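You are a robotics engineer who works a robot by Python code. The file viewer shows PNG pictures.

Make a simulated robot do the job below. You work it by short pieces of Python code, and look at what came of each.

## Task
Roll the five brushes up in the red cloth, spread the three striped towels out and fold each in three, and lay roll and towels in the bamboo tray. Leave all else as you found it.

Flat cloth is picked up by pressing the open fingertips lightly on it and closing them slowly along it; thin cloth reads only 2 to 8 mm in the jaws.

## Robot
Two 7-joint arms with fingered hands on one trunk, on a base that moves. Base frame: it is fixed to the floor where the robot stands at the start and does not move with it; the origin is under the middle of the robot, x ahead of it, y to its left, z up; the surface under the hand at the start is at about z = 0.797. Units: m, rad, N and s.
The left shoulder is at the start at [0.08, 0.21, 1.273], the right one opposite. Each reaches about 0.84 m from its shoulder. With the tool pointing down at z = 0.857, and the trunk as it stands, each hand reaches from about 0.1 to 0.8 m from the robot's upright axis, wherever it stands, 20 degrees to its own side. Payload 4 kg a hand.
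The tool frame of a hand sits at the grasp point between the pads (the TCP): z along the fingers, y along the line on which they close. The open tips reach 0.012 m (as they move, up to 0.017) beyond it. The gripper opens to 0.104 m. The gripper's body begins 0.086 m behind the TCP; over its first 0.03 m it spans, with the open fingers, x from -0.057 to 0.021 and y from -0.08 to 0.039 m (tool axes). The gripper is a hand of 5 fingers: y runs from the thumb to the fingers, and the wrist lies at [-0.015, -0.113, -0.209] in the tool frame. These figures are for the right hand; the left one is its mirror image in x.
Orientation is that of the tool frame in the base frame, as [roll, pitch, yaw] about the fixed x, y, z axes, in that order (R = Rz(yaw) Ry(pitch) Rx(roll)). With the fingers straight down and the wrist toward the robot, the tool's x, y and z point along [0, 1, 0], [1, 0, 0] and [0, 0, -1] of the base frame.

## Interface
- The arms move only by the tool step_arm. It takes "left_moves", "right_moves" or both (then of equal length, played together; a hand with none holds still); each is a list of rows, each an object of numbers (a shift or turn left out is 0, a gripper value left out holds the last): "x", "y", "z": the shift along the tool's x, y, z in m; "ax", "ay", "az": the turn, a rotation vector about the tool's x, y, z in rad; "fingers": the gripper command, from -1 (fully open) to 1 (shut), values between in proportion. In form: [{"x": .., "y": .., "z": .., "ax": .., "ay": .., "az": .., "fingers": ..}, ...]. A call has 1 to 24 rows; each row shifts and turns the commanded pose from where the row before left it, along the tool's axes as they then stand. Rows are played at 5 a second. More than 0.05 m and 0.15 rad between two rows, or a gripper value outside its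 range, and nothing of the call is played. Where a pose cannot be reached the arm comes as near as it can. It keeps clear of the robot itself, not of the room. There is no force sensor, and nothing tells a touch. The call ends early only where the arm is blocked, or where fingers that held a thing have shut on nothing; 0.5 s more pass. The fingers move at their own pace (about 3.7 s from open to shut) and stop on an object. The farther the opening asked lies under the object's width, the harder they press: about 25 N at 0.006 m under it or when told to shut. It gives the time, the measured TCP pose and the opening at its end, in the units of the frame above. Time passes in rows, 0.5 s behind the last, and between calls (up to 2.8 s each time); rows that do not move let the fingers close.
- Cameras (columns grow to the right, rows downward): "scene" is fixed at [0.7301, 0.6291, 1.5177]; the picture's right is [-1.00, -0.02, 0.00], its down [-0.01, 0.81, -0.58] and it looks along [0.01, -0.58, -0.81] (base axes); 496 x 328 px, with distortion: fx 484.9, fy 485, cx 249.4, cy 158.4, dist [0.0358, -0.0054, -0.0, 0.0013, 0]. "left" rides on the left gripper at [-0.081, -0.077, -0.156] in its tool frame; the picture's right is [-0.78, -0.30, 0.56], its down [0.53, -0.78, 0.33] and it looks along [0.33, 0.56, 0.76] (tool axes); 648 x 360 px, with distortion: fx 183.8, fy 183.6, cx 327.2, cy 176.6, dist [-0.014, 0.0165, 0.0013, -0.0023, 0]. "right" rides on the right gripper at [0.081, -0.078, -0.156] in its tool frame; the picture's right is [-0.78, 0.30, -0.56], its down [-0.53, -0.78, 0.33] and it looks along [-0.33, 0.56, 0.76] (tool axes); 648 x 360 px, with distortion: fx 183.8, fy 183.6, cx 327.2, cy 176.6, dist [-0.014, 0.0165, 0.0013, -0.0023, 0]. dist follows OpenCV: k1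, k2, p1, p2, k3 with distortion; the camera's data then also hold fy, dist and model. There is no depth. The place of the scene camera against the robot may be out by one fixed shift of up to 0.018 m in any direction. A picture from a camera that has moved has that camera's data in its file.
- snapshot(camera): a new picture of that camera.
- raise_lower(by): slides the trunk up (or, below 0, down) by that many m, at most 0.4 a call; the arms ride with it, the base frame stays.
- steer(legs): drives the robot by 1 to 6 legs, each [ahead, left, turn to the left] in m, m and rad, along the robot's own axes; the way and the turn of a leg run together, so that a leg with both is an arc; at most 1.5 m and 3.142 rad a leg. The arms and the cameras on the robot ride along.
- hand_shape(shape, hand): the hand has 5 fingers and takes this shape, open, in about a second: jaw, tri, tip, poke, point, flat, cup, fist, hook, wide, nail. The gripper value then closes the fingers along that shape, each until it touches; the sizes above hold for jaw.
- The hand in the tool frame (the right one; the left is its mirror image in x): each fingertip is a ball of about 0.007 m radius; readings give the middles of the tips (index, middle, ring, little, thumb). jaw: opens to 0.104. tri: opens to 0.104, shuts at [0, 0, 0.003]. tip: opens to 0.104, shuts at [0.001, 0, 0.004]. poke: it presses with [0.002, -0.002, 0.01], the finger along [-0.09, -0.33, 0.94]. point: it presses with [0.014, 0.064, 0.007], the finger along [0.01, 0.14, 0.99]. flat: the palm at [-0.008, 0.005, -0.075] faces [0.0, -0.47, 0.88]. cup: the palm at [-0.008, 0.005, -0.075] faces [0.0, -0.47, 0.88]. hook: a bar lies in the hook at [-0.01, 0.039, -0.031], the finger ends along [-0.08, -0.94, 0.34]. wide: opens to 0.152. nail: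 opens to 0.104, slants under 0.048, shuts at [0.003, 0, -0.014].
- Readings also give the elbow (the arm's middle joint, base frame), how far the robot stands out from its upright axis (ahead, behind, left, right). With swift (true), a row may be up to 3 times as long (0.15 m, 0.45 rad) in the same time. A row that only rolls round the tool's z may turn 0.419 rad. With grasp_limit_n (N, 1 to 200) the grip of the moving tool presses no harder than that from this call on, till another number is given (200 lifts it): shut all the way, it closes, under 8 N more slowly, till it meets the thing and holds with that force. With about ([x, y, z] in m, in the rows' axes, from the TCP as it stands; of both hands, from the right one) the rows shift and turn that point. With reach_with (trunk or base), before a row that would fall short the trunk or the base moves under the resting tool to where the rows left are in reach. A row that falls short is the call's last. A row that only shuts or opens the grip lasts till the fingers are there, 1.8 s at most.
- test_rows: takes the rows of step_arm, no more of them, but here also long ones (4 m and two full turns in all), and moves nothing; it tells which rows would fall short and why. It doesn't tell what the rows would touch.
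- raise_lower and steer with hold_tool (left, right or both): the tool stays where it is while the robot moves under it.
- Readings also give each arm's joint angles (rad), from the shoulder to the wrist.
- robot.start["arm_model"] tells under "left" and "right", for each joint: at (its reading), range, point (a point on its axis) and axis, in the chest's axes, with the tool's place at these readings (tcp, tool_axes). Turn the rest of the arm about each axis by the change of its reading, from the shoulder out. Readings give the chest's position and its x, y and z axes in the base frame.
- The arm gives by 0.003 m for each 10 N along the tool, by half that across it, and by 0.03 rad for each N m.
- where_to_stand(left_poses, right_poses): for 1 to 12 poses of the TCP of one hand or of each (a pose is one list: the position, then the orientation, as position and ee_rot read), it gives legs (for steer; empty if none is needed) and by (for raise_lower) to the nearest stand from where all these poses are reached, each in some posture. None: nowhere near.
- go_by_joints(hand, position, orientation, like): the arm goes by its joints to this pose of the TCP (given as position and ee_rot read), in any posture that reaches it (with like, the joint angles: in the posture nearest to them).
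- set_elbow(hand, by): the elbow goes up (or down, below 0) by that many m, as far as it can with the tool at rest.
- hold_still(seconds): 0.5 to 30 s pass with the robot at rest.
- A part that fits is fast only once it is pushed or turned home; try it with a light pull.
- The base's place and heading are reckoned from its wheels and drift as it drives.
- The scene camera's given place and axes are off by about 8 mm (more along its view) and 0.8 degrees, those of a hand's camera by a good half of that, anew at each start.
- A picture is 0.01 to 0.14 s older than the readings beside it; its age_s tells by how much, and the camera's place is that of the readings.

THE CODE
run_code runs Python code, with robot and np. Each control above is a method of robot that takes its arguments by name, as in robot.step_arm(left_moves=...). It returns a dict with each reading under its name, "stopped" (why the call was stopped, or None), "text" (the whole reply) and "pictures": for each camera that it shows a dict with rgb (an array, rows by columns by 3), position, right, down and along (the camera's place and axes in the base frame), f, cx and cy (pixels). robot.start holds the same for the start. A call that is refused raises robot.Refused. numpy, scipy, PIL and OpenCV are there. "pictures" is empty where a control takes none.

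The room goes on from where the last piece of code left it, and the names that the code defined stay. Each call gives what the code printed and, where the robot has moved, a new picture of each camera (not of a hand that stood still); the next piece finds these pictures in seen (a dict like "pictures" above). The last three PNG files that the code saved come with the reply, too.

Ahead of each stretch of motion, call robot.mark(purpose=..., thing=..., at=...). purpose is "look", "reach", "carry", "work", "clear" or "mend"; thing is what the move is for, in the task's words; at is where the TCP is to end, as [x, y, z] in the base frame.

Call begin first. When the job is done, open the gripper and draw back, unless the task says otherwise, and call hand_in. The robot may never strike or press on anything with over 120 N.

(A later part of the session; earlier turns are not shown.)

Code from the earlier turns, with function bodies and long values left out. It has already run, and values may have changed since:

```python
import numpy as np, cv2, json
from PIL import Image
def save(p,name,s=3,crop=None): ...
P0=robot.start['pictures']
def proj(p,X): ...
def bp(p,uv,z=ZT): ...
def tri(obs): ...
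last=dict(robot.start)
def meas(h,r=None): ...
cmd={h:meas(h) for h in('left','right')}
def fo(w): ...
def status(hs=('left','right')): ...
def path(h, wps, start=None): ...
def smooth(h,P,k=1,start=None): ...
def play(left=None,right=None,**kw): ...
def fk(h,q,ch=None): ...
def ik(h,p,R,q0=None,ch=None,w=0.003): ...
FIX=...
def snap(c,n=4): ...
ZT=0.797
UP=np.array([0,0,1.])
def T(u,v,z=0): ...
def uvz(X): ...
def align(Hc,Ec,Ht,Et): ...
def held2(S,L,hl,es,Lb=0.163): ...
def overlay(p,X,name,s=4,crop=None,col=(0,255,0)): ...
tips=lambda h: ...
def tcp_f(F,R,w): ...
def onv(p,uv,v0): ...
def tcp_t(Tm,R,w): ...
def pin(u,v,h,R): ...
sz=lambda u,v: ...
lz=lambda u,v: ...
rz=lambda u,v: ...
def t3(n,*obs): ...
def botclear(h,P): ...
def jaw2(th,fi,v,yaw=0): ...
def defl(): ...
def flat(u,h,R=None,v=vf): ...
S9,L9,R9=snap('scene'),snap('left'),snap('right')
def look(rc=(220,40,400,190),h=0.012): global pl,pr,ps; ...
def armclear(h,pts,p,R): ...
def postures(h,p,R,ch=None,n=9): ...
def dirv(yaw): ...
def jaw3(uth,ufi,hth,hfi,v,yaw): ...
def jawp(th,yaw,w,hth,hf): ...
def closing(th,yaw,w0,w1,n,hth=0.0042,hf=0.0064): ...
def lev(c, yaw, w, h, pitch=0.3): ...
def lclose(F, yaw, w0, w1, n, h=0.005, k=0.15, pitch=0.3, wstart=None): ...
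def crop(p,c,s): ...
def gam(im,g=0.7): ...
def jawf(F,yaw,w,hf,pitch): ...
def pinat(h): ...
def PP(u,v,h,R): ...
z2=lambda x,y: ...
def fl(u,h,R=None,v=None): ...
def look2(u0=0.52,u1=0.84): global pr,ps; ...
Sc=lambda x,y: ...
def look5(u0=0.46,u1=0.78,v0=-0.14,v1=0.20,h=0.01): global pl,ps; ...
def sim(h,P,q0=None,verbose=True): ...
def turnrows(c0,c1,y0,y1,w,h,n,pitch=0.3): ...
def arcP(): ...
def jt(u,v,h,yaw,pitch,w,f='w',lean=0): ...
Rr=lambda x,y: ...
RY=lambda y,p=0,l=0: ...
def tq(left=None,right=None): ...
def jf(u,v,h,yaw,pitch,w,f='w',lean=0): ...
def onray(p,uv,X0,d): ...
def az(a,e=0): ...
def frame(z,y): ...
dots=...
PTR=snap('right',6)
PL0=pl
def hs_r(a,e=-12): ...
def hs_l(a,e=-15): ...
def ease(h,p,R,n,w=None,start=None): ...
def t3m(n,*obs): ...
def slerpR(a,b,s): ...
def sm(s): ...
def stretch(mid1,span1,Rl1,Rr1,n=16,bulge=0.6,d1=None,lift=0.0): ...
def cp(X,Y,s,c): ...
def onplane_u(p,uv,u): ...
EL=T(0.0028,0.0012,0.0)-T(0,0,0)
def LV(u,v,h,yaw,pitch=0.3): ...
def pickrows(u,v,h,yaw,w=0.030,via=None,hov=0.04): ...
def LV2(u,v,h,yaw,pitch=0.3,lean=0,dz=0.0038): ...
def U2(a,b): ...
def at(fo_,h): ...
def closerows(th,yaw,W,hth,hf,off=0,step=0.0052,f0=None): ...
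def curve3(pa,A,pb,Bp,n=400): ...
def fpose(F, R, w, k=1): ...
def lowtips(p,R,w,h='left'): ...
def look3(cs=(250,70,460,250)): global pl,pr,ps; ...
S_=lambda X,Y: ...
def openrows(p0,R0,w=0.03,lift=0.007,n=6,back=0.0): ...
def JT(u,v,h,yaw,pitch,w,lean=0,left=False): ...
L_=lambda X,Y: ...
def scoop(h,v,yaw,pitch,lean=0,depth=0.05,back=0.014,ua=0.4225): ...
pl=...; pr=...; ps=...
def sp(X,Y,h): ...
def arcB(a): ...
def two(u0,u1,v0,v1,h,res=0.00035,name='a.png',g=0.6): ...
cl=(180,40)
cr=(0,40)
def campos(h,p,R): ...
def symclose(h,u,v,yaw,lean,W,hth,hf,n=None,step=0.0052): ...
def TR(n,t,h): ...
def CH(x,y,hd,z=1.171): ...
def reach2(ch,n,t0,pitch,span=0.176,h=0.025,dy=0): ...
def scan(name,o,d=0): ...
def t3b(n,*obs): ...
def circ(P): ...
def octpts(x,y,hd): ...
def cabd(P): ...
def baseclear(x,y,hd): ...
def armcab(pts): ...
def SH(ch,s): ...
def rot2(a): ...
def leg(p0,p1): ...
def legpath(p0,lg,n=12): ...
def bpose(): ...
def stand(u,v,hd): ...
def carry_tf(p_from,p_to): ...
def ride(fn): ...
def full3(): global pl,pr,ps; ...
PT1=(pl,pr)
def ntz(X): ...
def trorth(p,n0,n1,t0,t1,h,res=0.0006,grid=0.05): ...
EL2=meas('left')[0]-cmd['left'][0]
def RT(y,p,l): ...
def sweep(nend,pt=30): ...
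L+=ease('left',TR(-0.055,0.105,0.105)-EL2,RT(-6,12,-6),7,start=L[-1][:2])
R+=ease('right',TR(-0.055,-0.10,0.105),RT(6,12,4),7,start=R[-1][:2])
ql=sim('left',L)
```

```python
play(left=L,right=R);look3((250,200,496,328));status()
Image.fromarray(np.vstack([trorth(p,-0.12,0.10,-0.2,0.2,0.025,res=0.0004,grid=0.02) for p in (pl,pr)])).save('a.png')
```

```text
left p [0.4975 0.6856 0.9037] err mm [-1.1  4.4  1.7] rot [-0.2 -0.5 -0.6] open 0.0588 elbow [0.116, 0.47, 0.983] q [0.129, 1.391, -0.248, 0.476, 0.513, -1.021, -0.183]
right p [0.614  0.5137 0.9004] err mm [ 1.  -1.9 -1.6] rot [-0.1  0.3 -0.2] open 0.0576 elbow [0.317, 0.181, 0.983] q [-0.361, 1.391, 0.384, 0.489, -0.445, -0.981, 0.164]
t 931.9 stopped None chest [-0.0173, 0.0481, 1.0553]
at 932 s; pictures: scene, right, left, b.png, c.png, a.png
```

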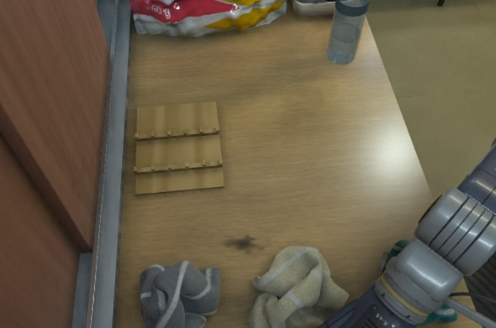

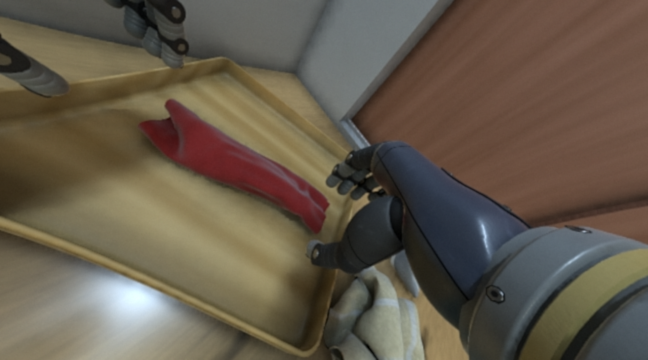

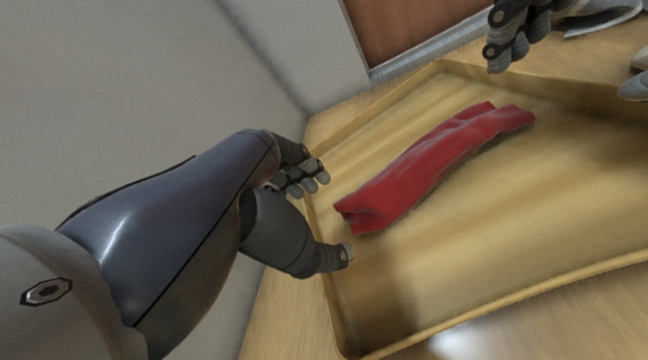

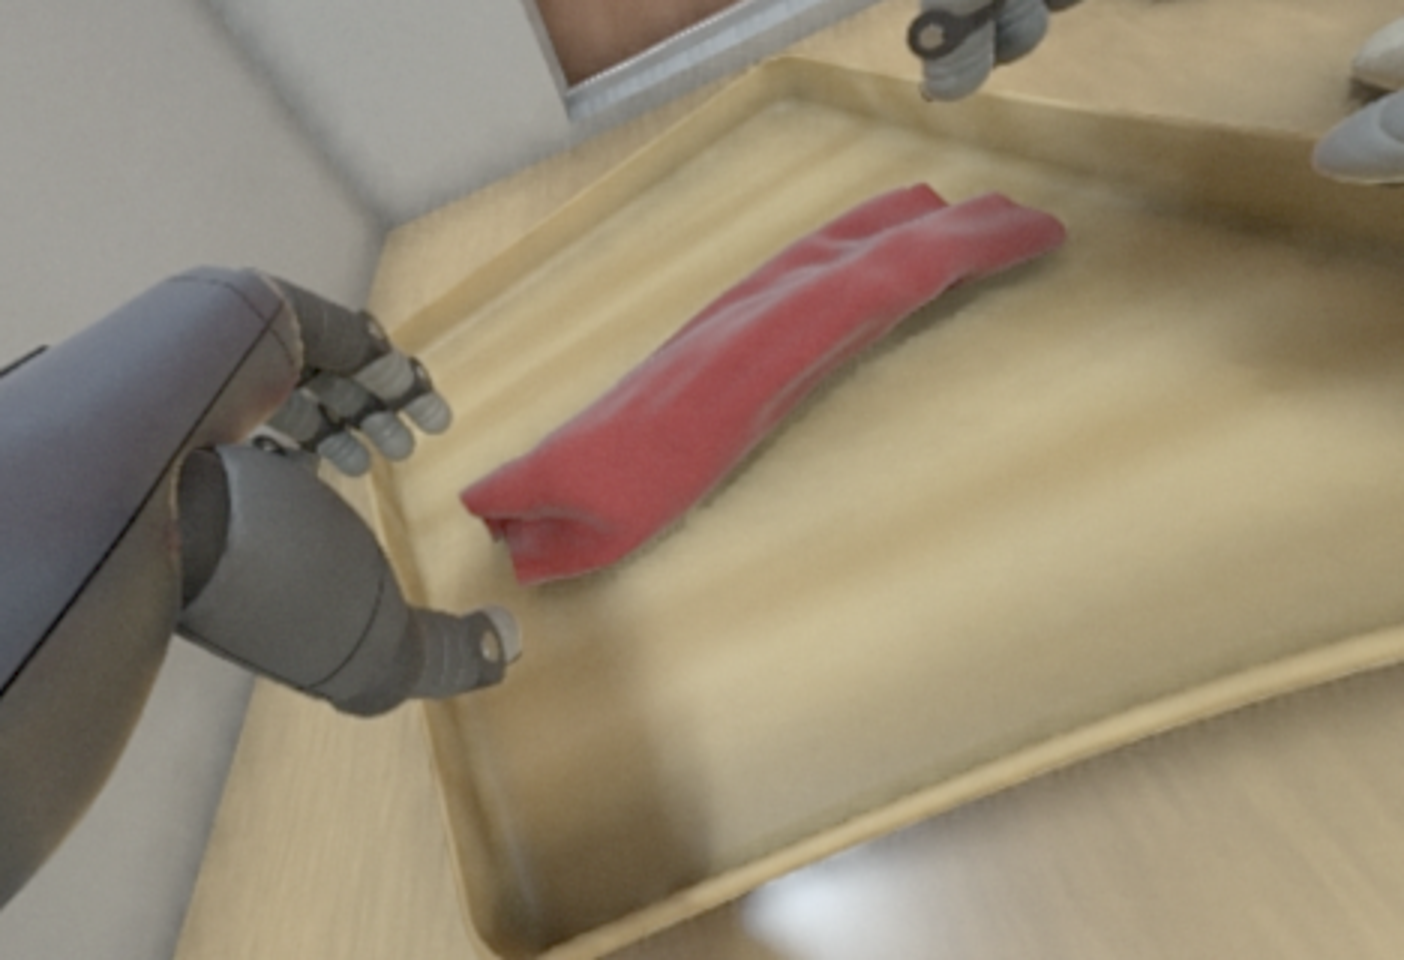

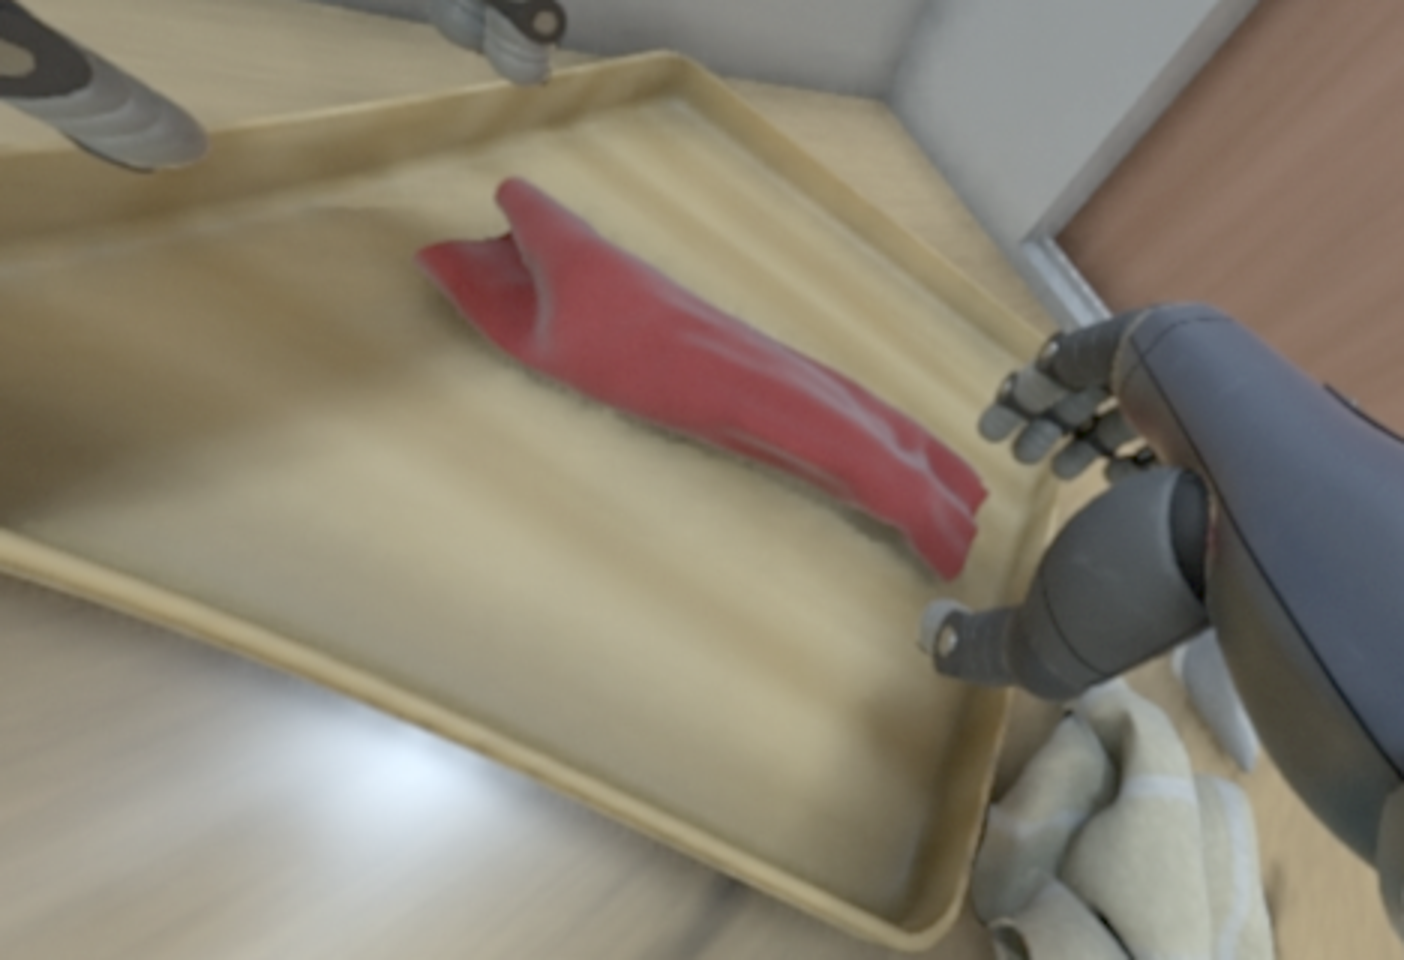

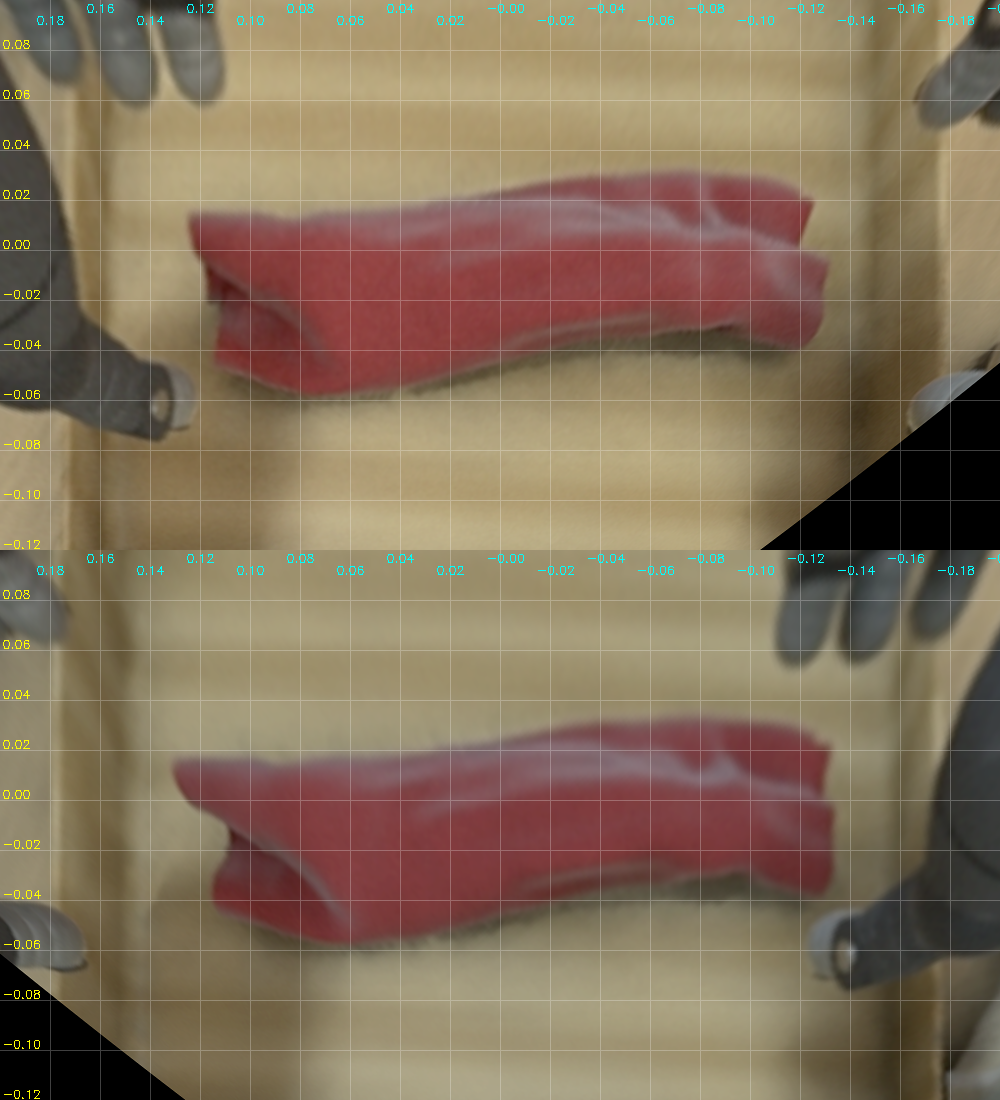

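```python
pl=snap('left',6);pr=snap('right',6);PT3=(pl,pr)
save(gam(pl['rgb'],0.7),'b.png',8,(325,90,545,240));save(gam(pr['rgb'],0.7),'c.png',8,(130,90,350,240))
def t3n(nm,*obs):
    X,e=tri(list(obs));print(nm,ntz(X).round(3),np.round(np.array(e)*1000,1));return X
t3n('far lobe corner',(pl,cp(922,183,3,cl)),(pr,cp(988,492,3,cr)))
t3n('near lobe far corner',(pl,cp(998,193,3,cl)),(pr,cp(976,530,3,cr)))
t3n('near lobe near corner',(pl,cp(1063,240,3,cl)),(pr,cp(952,580,3,cr)))
t3n('left far tip',(pl,cp(461,497,3,cl)),(pr,cp(510,180,3,cr)))
t3n('left near tip',(pl,cp(520,584,3,cl)),(pr,cp(417,257,3,cr)));
```

```text
far lobe corner [ 0.031 -0.136  0.013] [0.8 0.8]
near lobe far corner [-0.004 -0.133  0.024] [0.7 0.7]
near lobe near corner [-0.027 -0.136  0.008] [1.2 1.2]
left far tip [0.002 0.12  0.037] [0.2 0.2]
left near tip [-0.043  0.115  0.022] [0.7 0.7]
at 932 s; pictures: b.png, c.png
```

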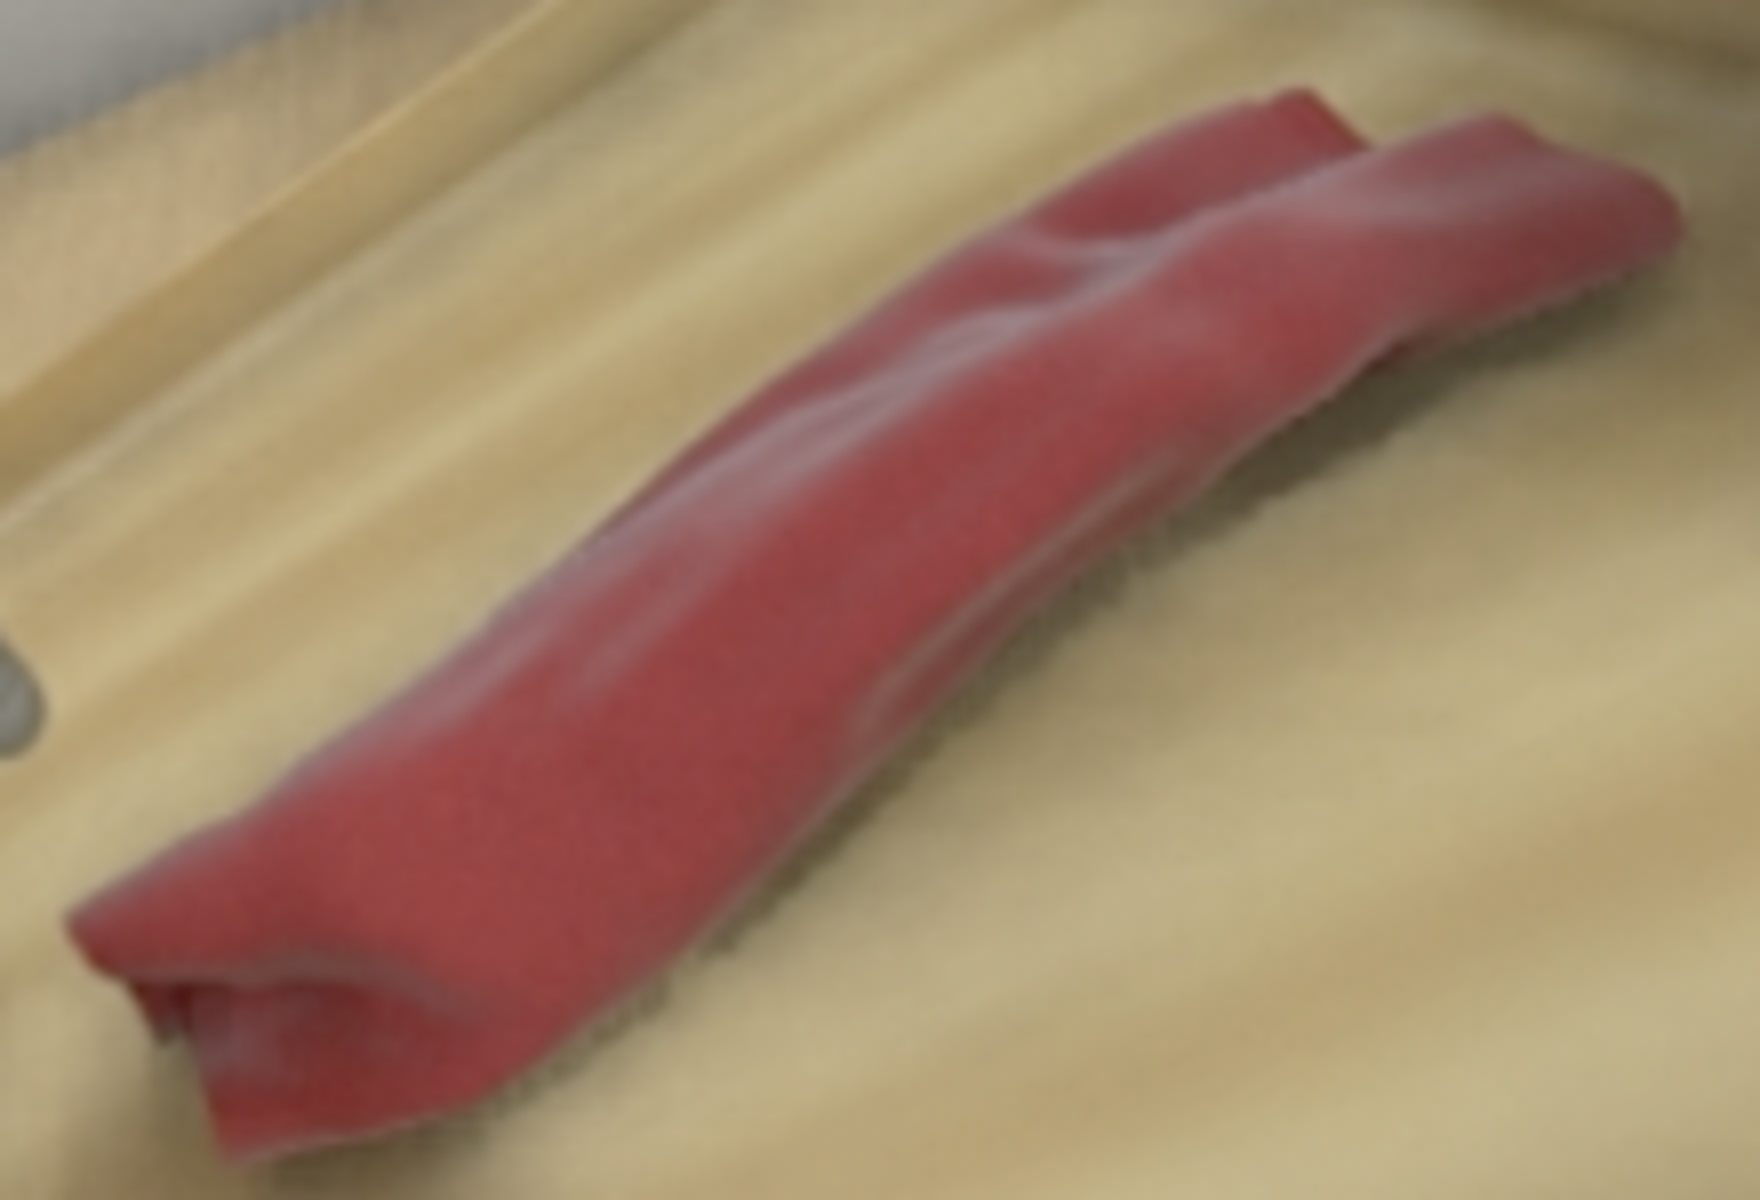

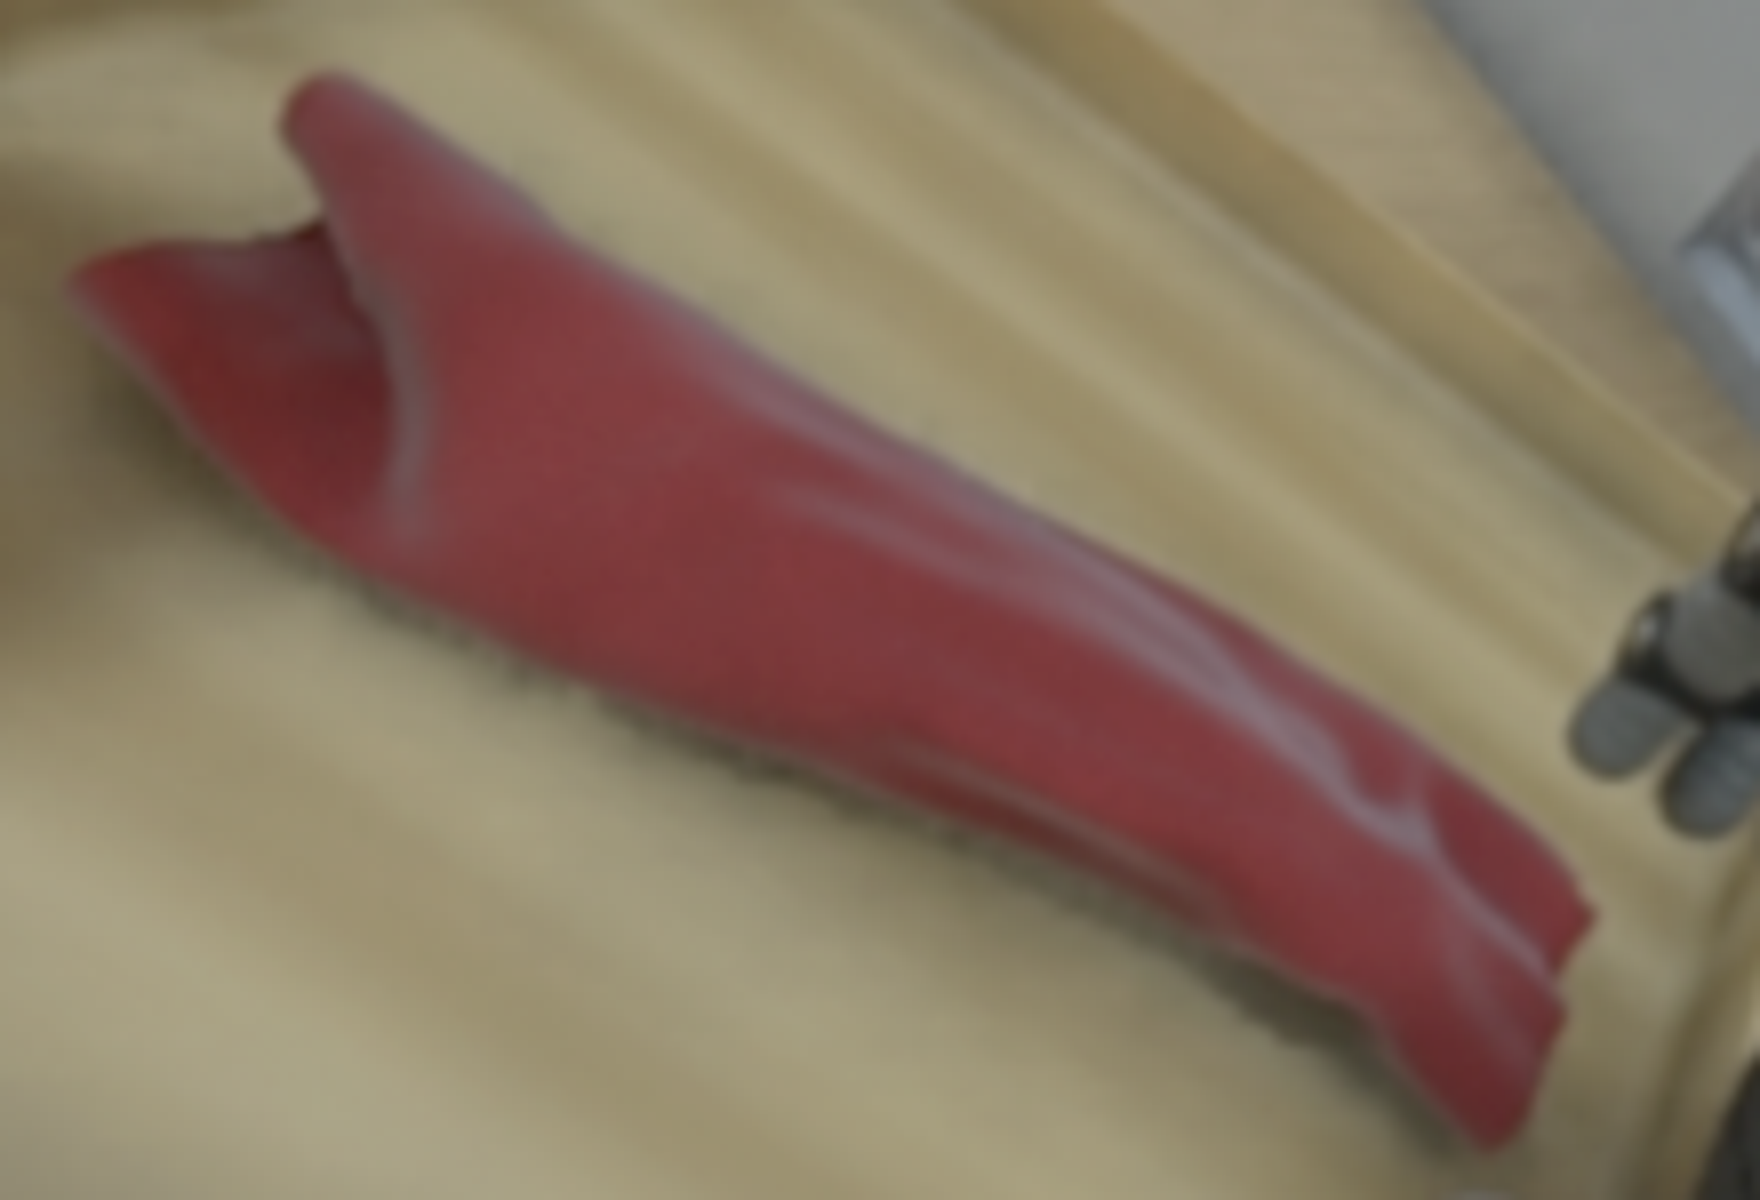

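```python
S0=stand(-0.008,-0.005,6.5);p0=bpose()
wp=[p0,stand(-0.022,0.022,21),S0];lg=[leg(a,b) for a,b in zip(wp,wp[1:])]
print(np.round(lg,3).tolist(),[round(baseclear(x,y,np.degrees(h))[0],3) for a,l in zip(wp,lg) for x,y,h in legpath(a,l,6)])
lg1=[leg(p0,S0)];print(np.round(lg1,3),[round(baseclear(x,y,np.degrees(h))[0],3) for x,y,h in legpath(p0,lg1[0],10)])
ptsR=fk('right',last['right_joint angles'])[2];f=carry_tf(p0,S0)
pR,RR=f(*meas('right'));print(armclear('right',np.array([f(x,np.eye(3))[0] for x in ptsR])+UP*0.115,pR+UP*0.115,RR),uvz(pR),uvz(f(*meas('left'))[0]))
```

```text
[[-0.018, -0.021, -0.293], [0.011, -0.029, -0.253]] [np.float64(0.024), np.float64(0.03), np.float64(0.034), np.float64(0.036), np.float64(0.036), np.float64(0.035), np.float64(0.035), np.float64(0.028), np.float64(0.024), np.float64(0.023), np.float64(0.025), np.float64(0.03)]
[[-0.009 -0.054 -0.547]] [np.float64(0.024), np.float64(0.027), np.float64(0.028), np.float64(0.027), np.float64(0.025), np.float64(0.02), np.float64(0.016), np.float64(0.017), np.float64(0.022), np.float64(0.03)]
0.09918402323814245 [ 0.7784 -0.024   0.1034] [0.7918 0.1833 0.1067]
at 932 s; pictures: none, as the robot has not moved
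```

```python
robot.mark(purpose='reach',thing='teal striped towel',at=list(T(0.52,0.28,0.15)))
ride(lambda:robot.raise_lower(by=0.116));ride(lambda:robot.steer(legs=lg))
full3();status();save(gam(ps['rgb']),'a.png',5,(120,220,480,328))
```

```text
stopped None base [-0.014  0.048] 37.8 chest z 1.1727
stopped None base [-0.01  -0.008] 6.1 chest z 1.1728
left p [0.7689 0.2649 1.0199] err mm [1.4 4.3 1.7] rot [-0.2 -0.5 -0.6] open 0.0588 elbow [0.33, 0.284, 1.099] q [0.134, 1.388, -0.265, 0.48, 0.529, -1.018, -0.18]
right p [0.7778 0.0567 1.0168] err mm [-0.1 -2.2 -1.6] rot [-0.1  0.3 -0.2] open 0.0576 elbow [0.349, -0.068, 1.1019] q [-0.367, 1.393, 0.403, 0.485, -0.466, -0.979, 0.159]
t 936.4 stopped None chest [-0.004, -0.0067, 1.1728]
at 936 s; pictures: scene, right, left, b.png, c.png, a.png
```

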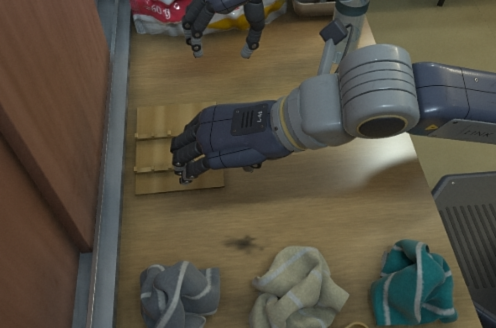

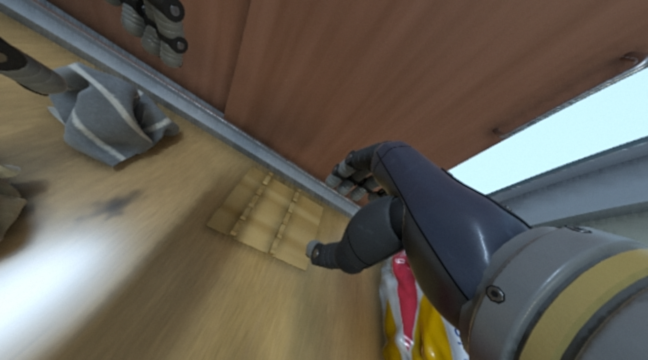

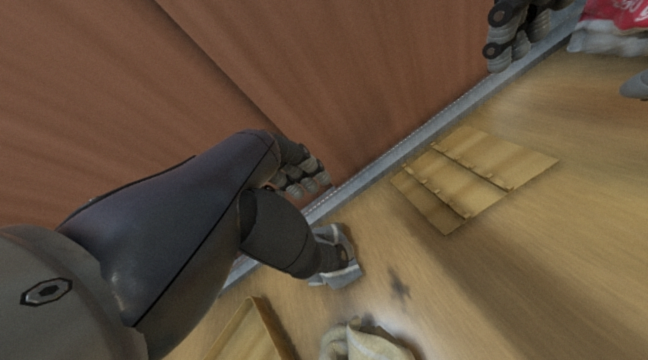

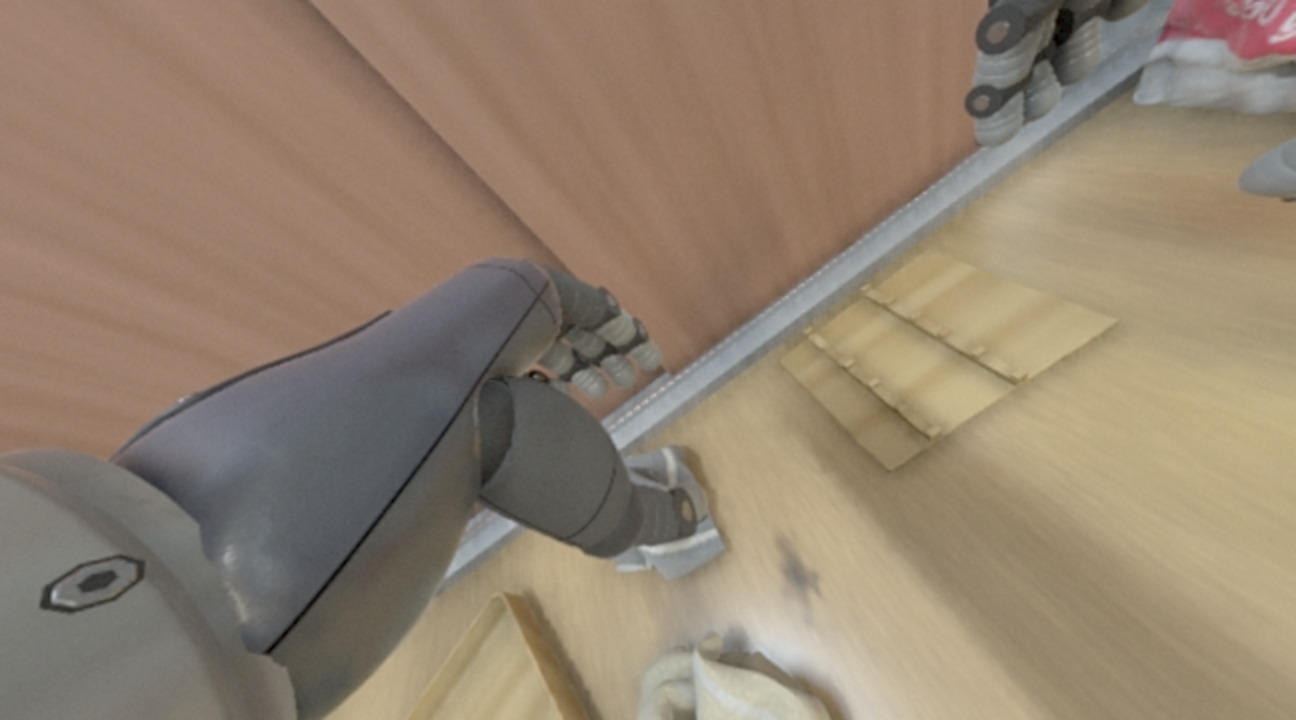

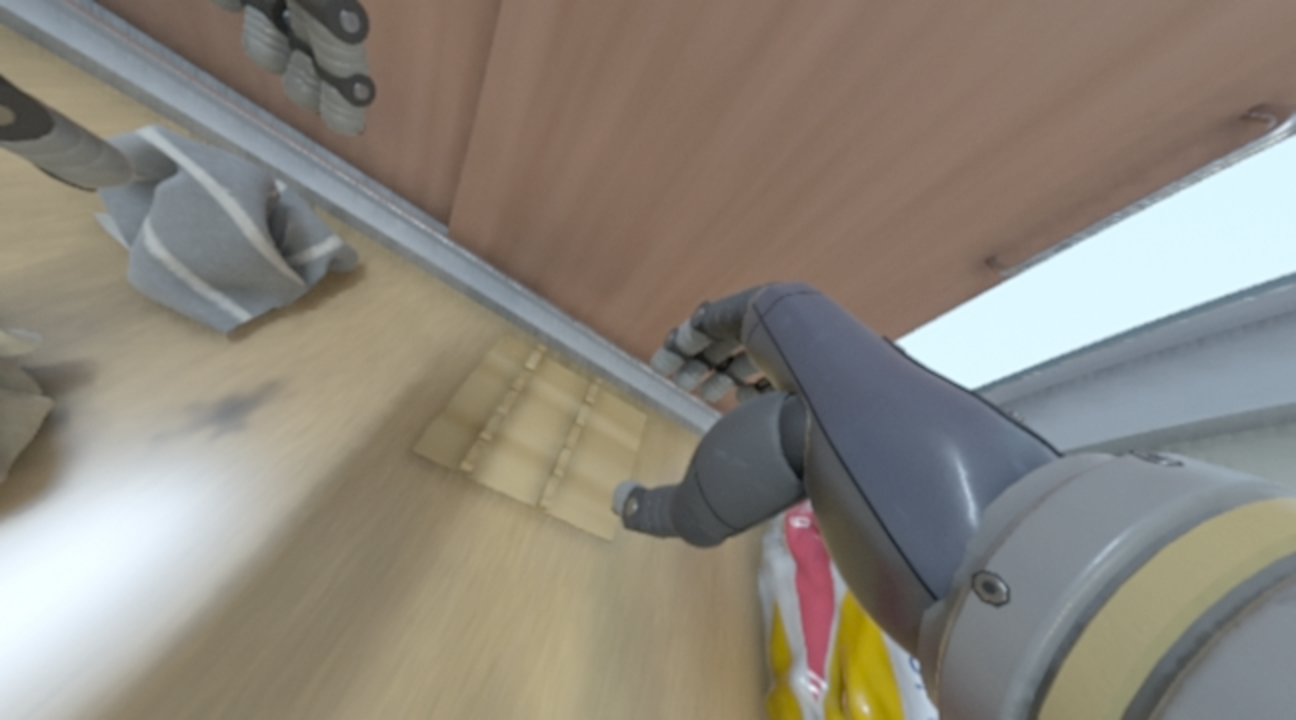

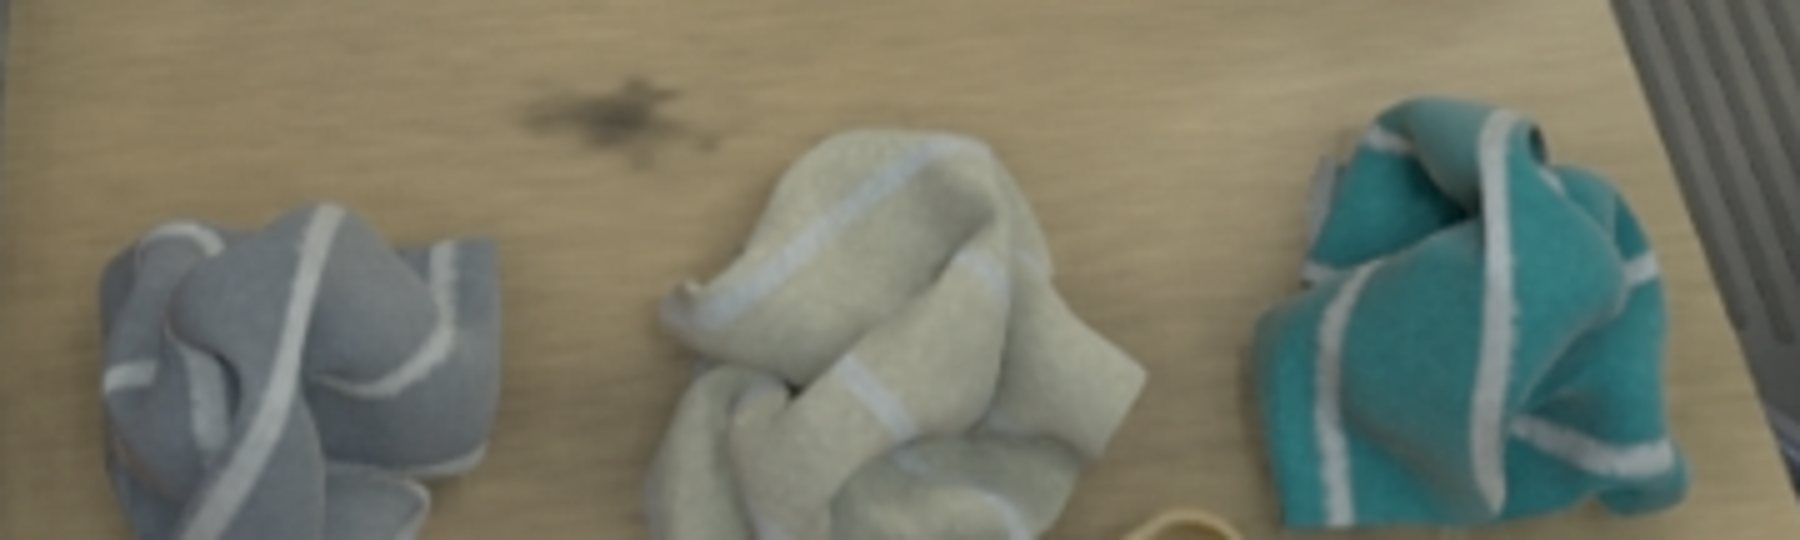

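```python
dots(ps,tips('left')+tips('right'),'a.png',7,(150,10,290,200))
z0=(0,0)
print('scene',[uvz(bp(ps,x,ZT+0.004)).round(4)[:2] for x in [(223.6,186.3),(216,101)]])
print('left',[uvz(bp(pl,cp(*x,2,z0),ZT+0.004)).round(4)[:2] for x in [(891,470),(1116,320)]])
print('right',[uvz(bp(pr,cp(*x,2,z0),ZT+0.004)).round(4)[:2] for x in [(415,451),(612,540)]])
Xt=T(0.525,0.28,0.03);out=[]
cands=[]
for k,v in list(globals().items()):
    if not k.startswith('_') and k!='cands': scan(k,v)
sp_=set()
for nme,p in cands:
    key=tuple(np.round(p['position'],3))
    if key in sp_: continue
    sp_.add(key)
    try: uv=proj(p,Xt)
    except: continue
    H,W=p['rgb'].shape[:2]
    if np.isfinite(uv).all() and 30<uv[0]<W-30 and 20<uv[1]<H-20: print(nme,uvz(np.array(p['position'])).round(2),uv.round(),round(np.linalg.norm(Xt-p['position']),2))
```

```text
scene [array([0.7899, 0.0798]), array([ 0.7915, -0.1199])]
left [array([0.7882, 0.077 ]), array([ 0.7931, -0.1197])]
right [array([0.7902, 0.0756]), array([ 0.7951, -0.1205])]
seen.scene [0.8  0.54 0.72] [413. 270.] 0.79
p [0.34 0.16 0.4 ] [349. 203.] 0.43
L1 [ 0.48 -0.03  0.3 ] [274. 319.] 0.41
FIX[9][1] [ 0.23 -0.4   0.23] [254.  27.] 0.77
S3 [0.8  0.53 0.72] [410. 277.] 0.79
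L9 [ 0.35 -0.1   0.16] [196. 271.] 0.44
R9 [ 0.19 -0.3   0.27] [268.  29.] 0.71
PL0 [0.4  0.28 0.32] [209. 254.] 0.32
at 936 s; pictures: a.png
```

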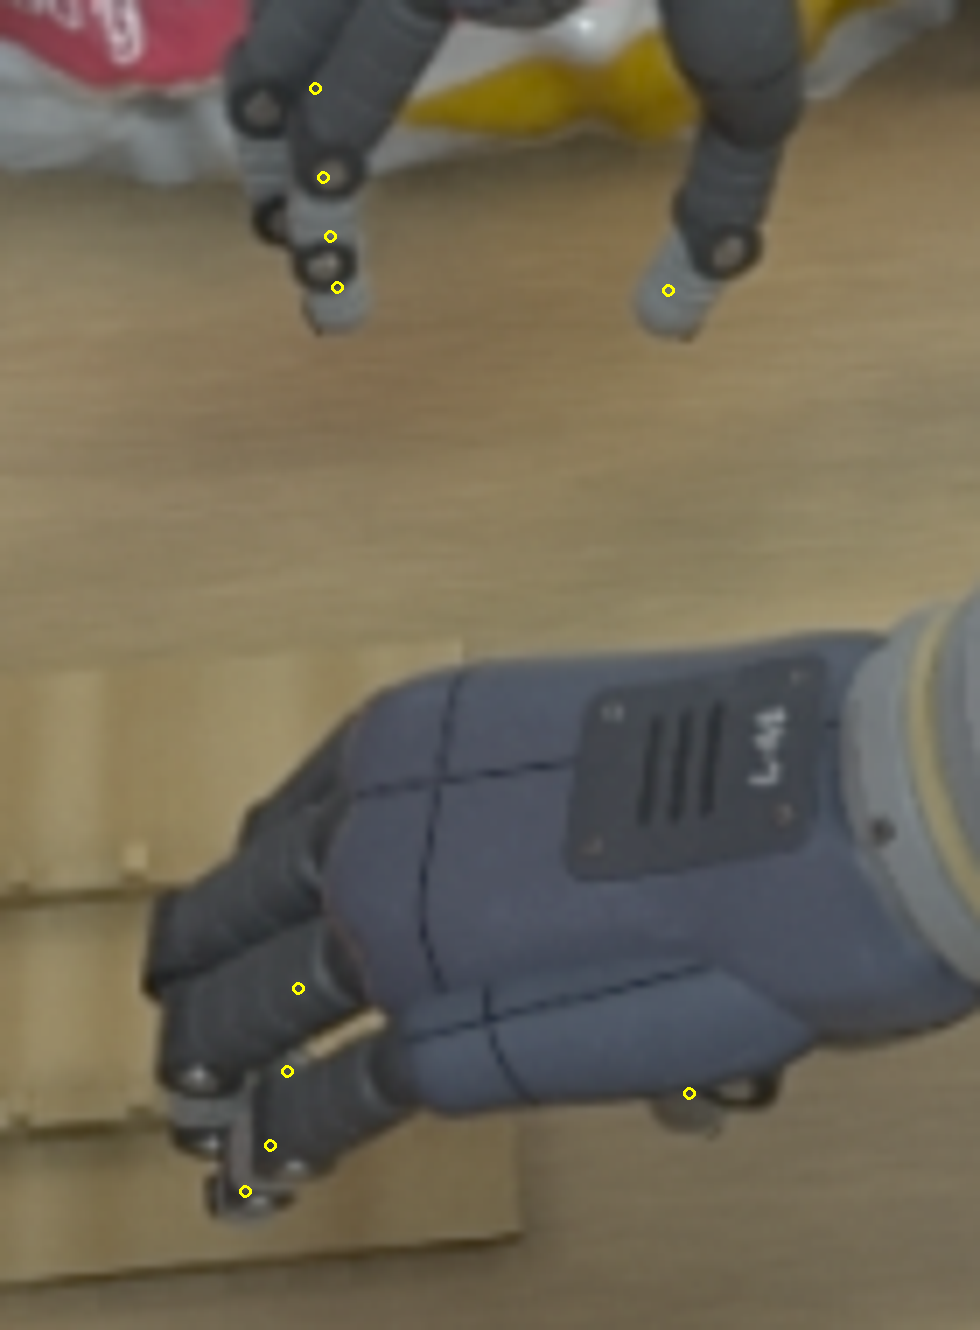

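```python
def zoomat(p,X,half=0.11,size=600,g=0.65):
    # virtual pinhole view centred on X with table-up orientation
    c=np.array(p['position'],float);z=X-c;d=np.linalg.norm(z);z/=d
    x=np.cross(z,UP);x/=np.linalg.norm(x);y=np.cross(z,x)
    s=np.linspace(-half,half,size);G=X+s[None,:,None]*x+s[:,None,None]*y
    uv=np.nan_to_num(proj(p,G),nan=-100).clip(-1000,3000).astype(np.float32)
    im=cv2.remap(gam(p['rgb'],g),uv[...,0],uv[...,1],cv2.INTER_CUBIC)
    cv2.putText(im,str(uvz(c).round(2)),(5,15),0,0.5,(255,255,0),1)
    return im,uv
ZV=[]
def multi(ps_,X,half=0.11,size=560,name='a.png',cols=3):
    global ZV
    ZV=[(p,*zoomat(p,X,half,size)) for p in ps_];ims=[z[1] for z in ZV]
    while len(ims)%cols: ims.append(np.zeros_like(ims[0]))
    Image.fromarray(np.vstack([np.hstack(ims[i:i+cols]) for i in range(0,len(ims),cols)])).save(name)
    multi.size=size;multi.cols=cols
def ob(X,Y):
    s=multi.size;i=int(Y//s)*multi.cols+int(X//s);p,im,uv=ZV[i];return (p,tuple(uv[int(Y%s),int(X%s)].astype(float)))
def t3z(nm,*xy): return t3m(nm,*[ob(*a) for a in xy])
multi([ps,P0['left'],PL0,L9,FIX[9][1],PTR],Xt)
```

```text
at 936 s; pictures: a.png
```

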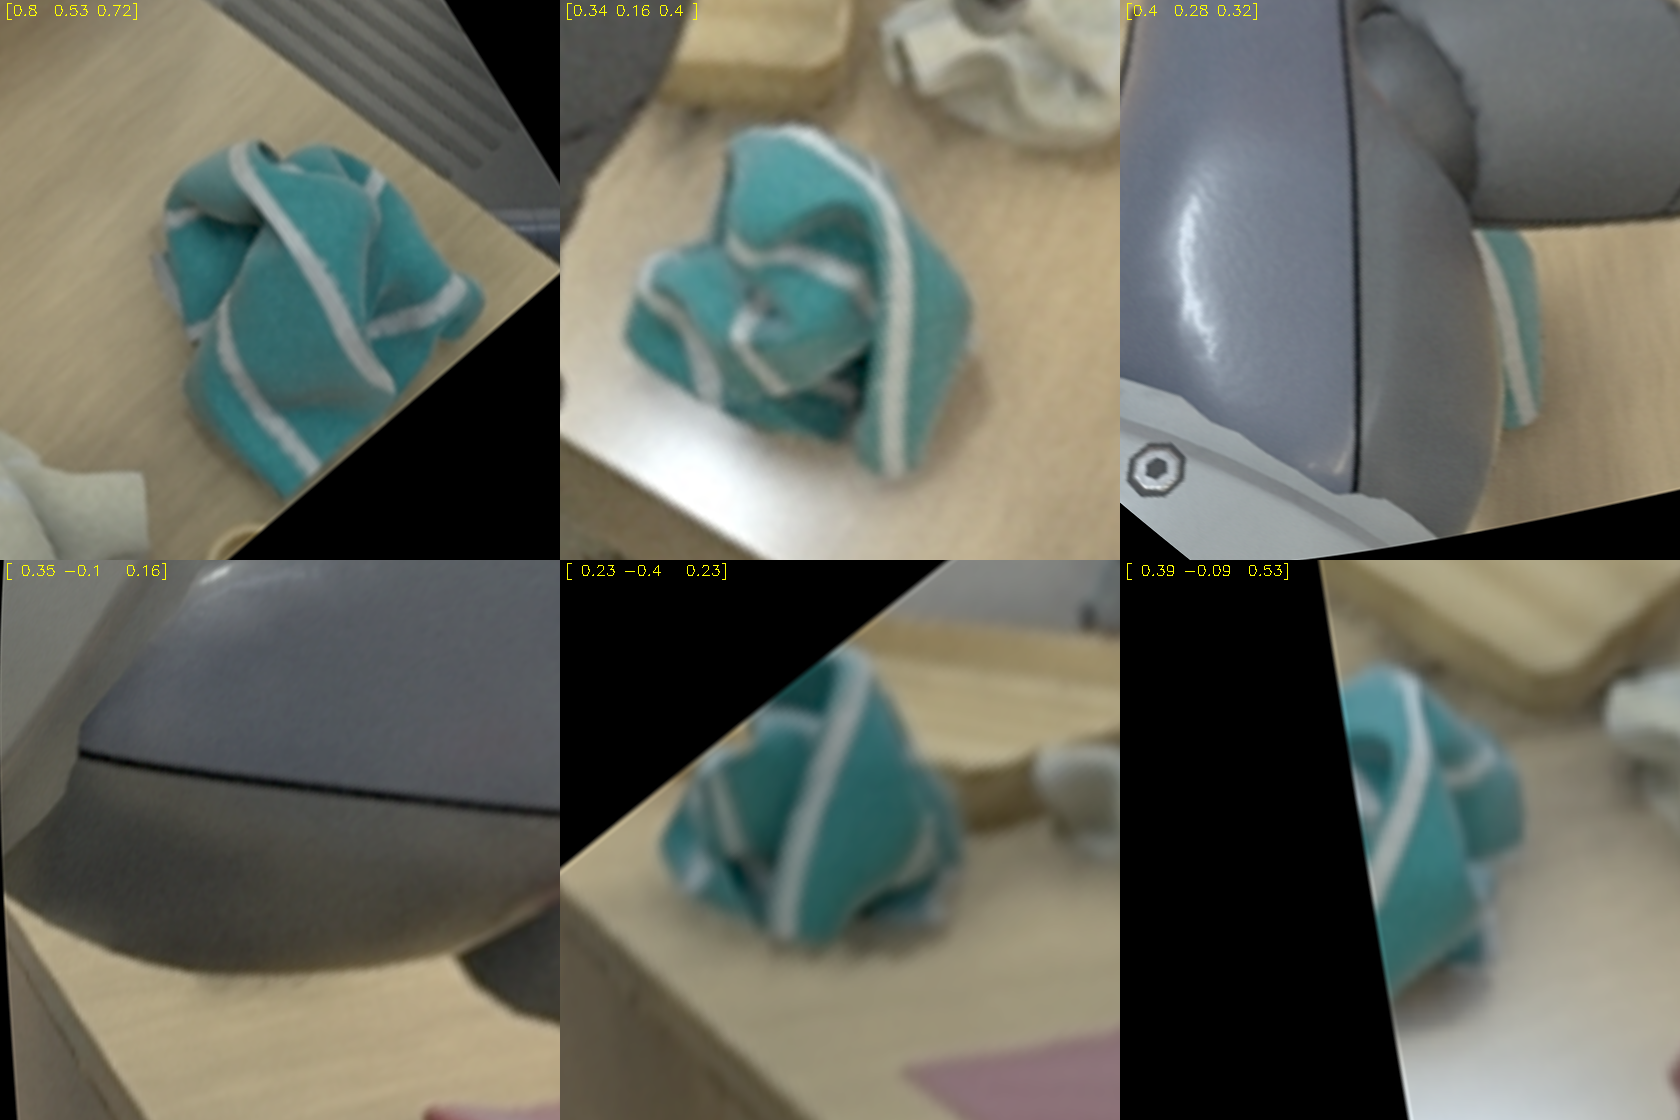

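```python
PSC=ps
robot.mark(purpose='reach',thing='teal striped towel',at=list(T(0.575,0.37,0.17)))
L=smooth('left',path('left',[(T(0.70,0.27,0.21)-EL,RY(0,8,-4),0.05,4),(T(0.585,0.385,0.175)-EL,RY(8,0,0),0.05,7)]),1)
R=smooth('right',path('right',[(T(0.70,0.0,0.21),RY(20,12,4),0.05,4),(T(0.575,0.05,0.17),RY(42,12,0),0.05,7)]),1)
print(tq(left=L,right=R));ql=sim('left',L);qr=sim('right',R);print(armcab(fk('left',ql)[2]),uvz(fk('left',ql)[2][3]))
```

```text
(True, 'every row is in reach')
err 0.0000 bottle 0.419 margin 0.38 elbow_h 0.18 q [ 0.62  0.91 -0.28  1.4   0.35 -1.63 -0.08]
err 0.0000 bottle 0.097 margin 0.56 elbow_h 0.16 q [-0.66  0.85  0.45  1.42  0.05 -1.45 -0.51]
0.1668624542170788 [0.2554 0.3358 0.1766]
at 936 s; pictures: scene
```

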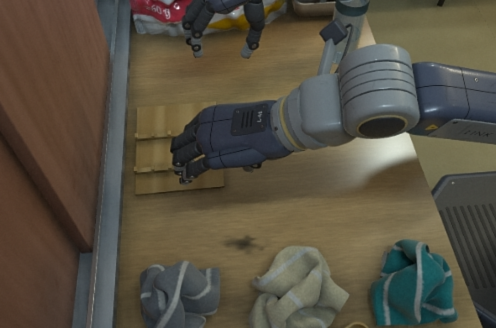

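```python
play(left=L,right=R);pl=snap('left',4);pr=snap('right',4);ps=snap('scene',2);status()
multi([PSC,pl,pr,PT1[1]],T(0.55,0.30,0.02),half=0.10,size=640,cols=2);PA=(pl,pr)
```

```text
left p [0.5342 0.4498 0.9713] err mm [-0.8  2.6 -0.7] rot [ 0.3 -0.7 -0.6] open 0.0489 elbow [0.215, 0.362, 0.974] q [0.611, 0.911, -0.265, 1.4, 0.351, -1.635, -0.075]
right p [0.5634 0.1126 0.9657] err mm [-2.2 -2.2 -1.3] rot [-0.3  0.2 -0.1] open 0.0495 elbow [0.237, -0.052, 0.96] q [-0.674, 0.841, 0.476, 1.449, 0.058, -1.456, -0.527]
t 939.8 stopped None chest [-0.0055, -0.0056, 1.1726]
at 940 s; pictures: scene, right, left, a.png
```

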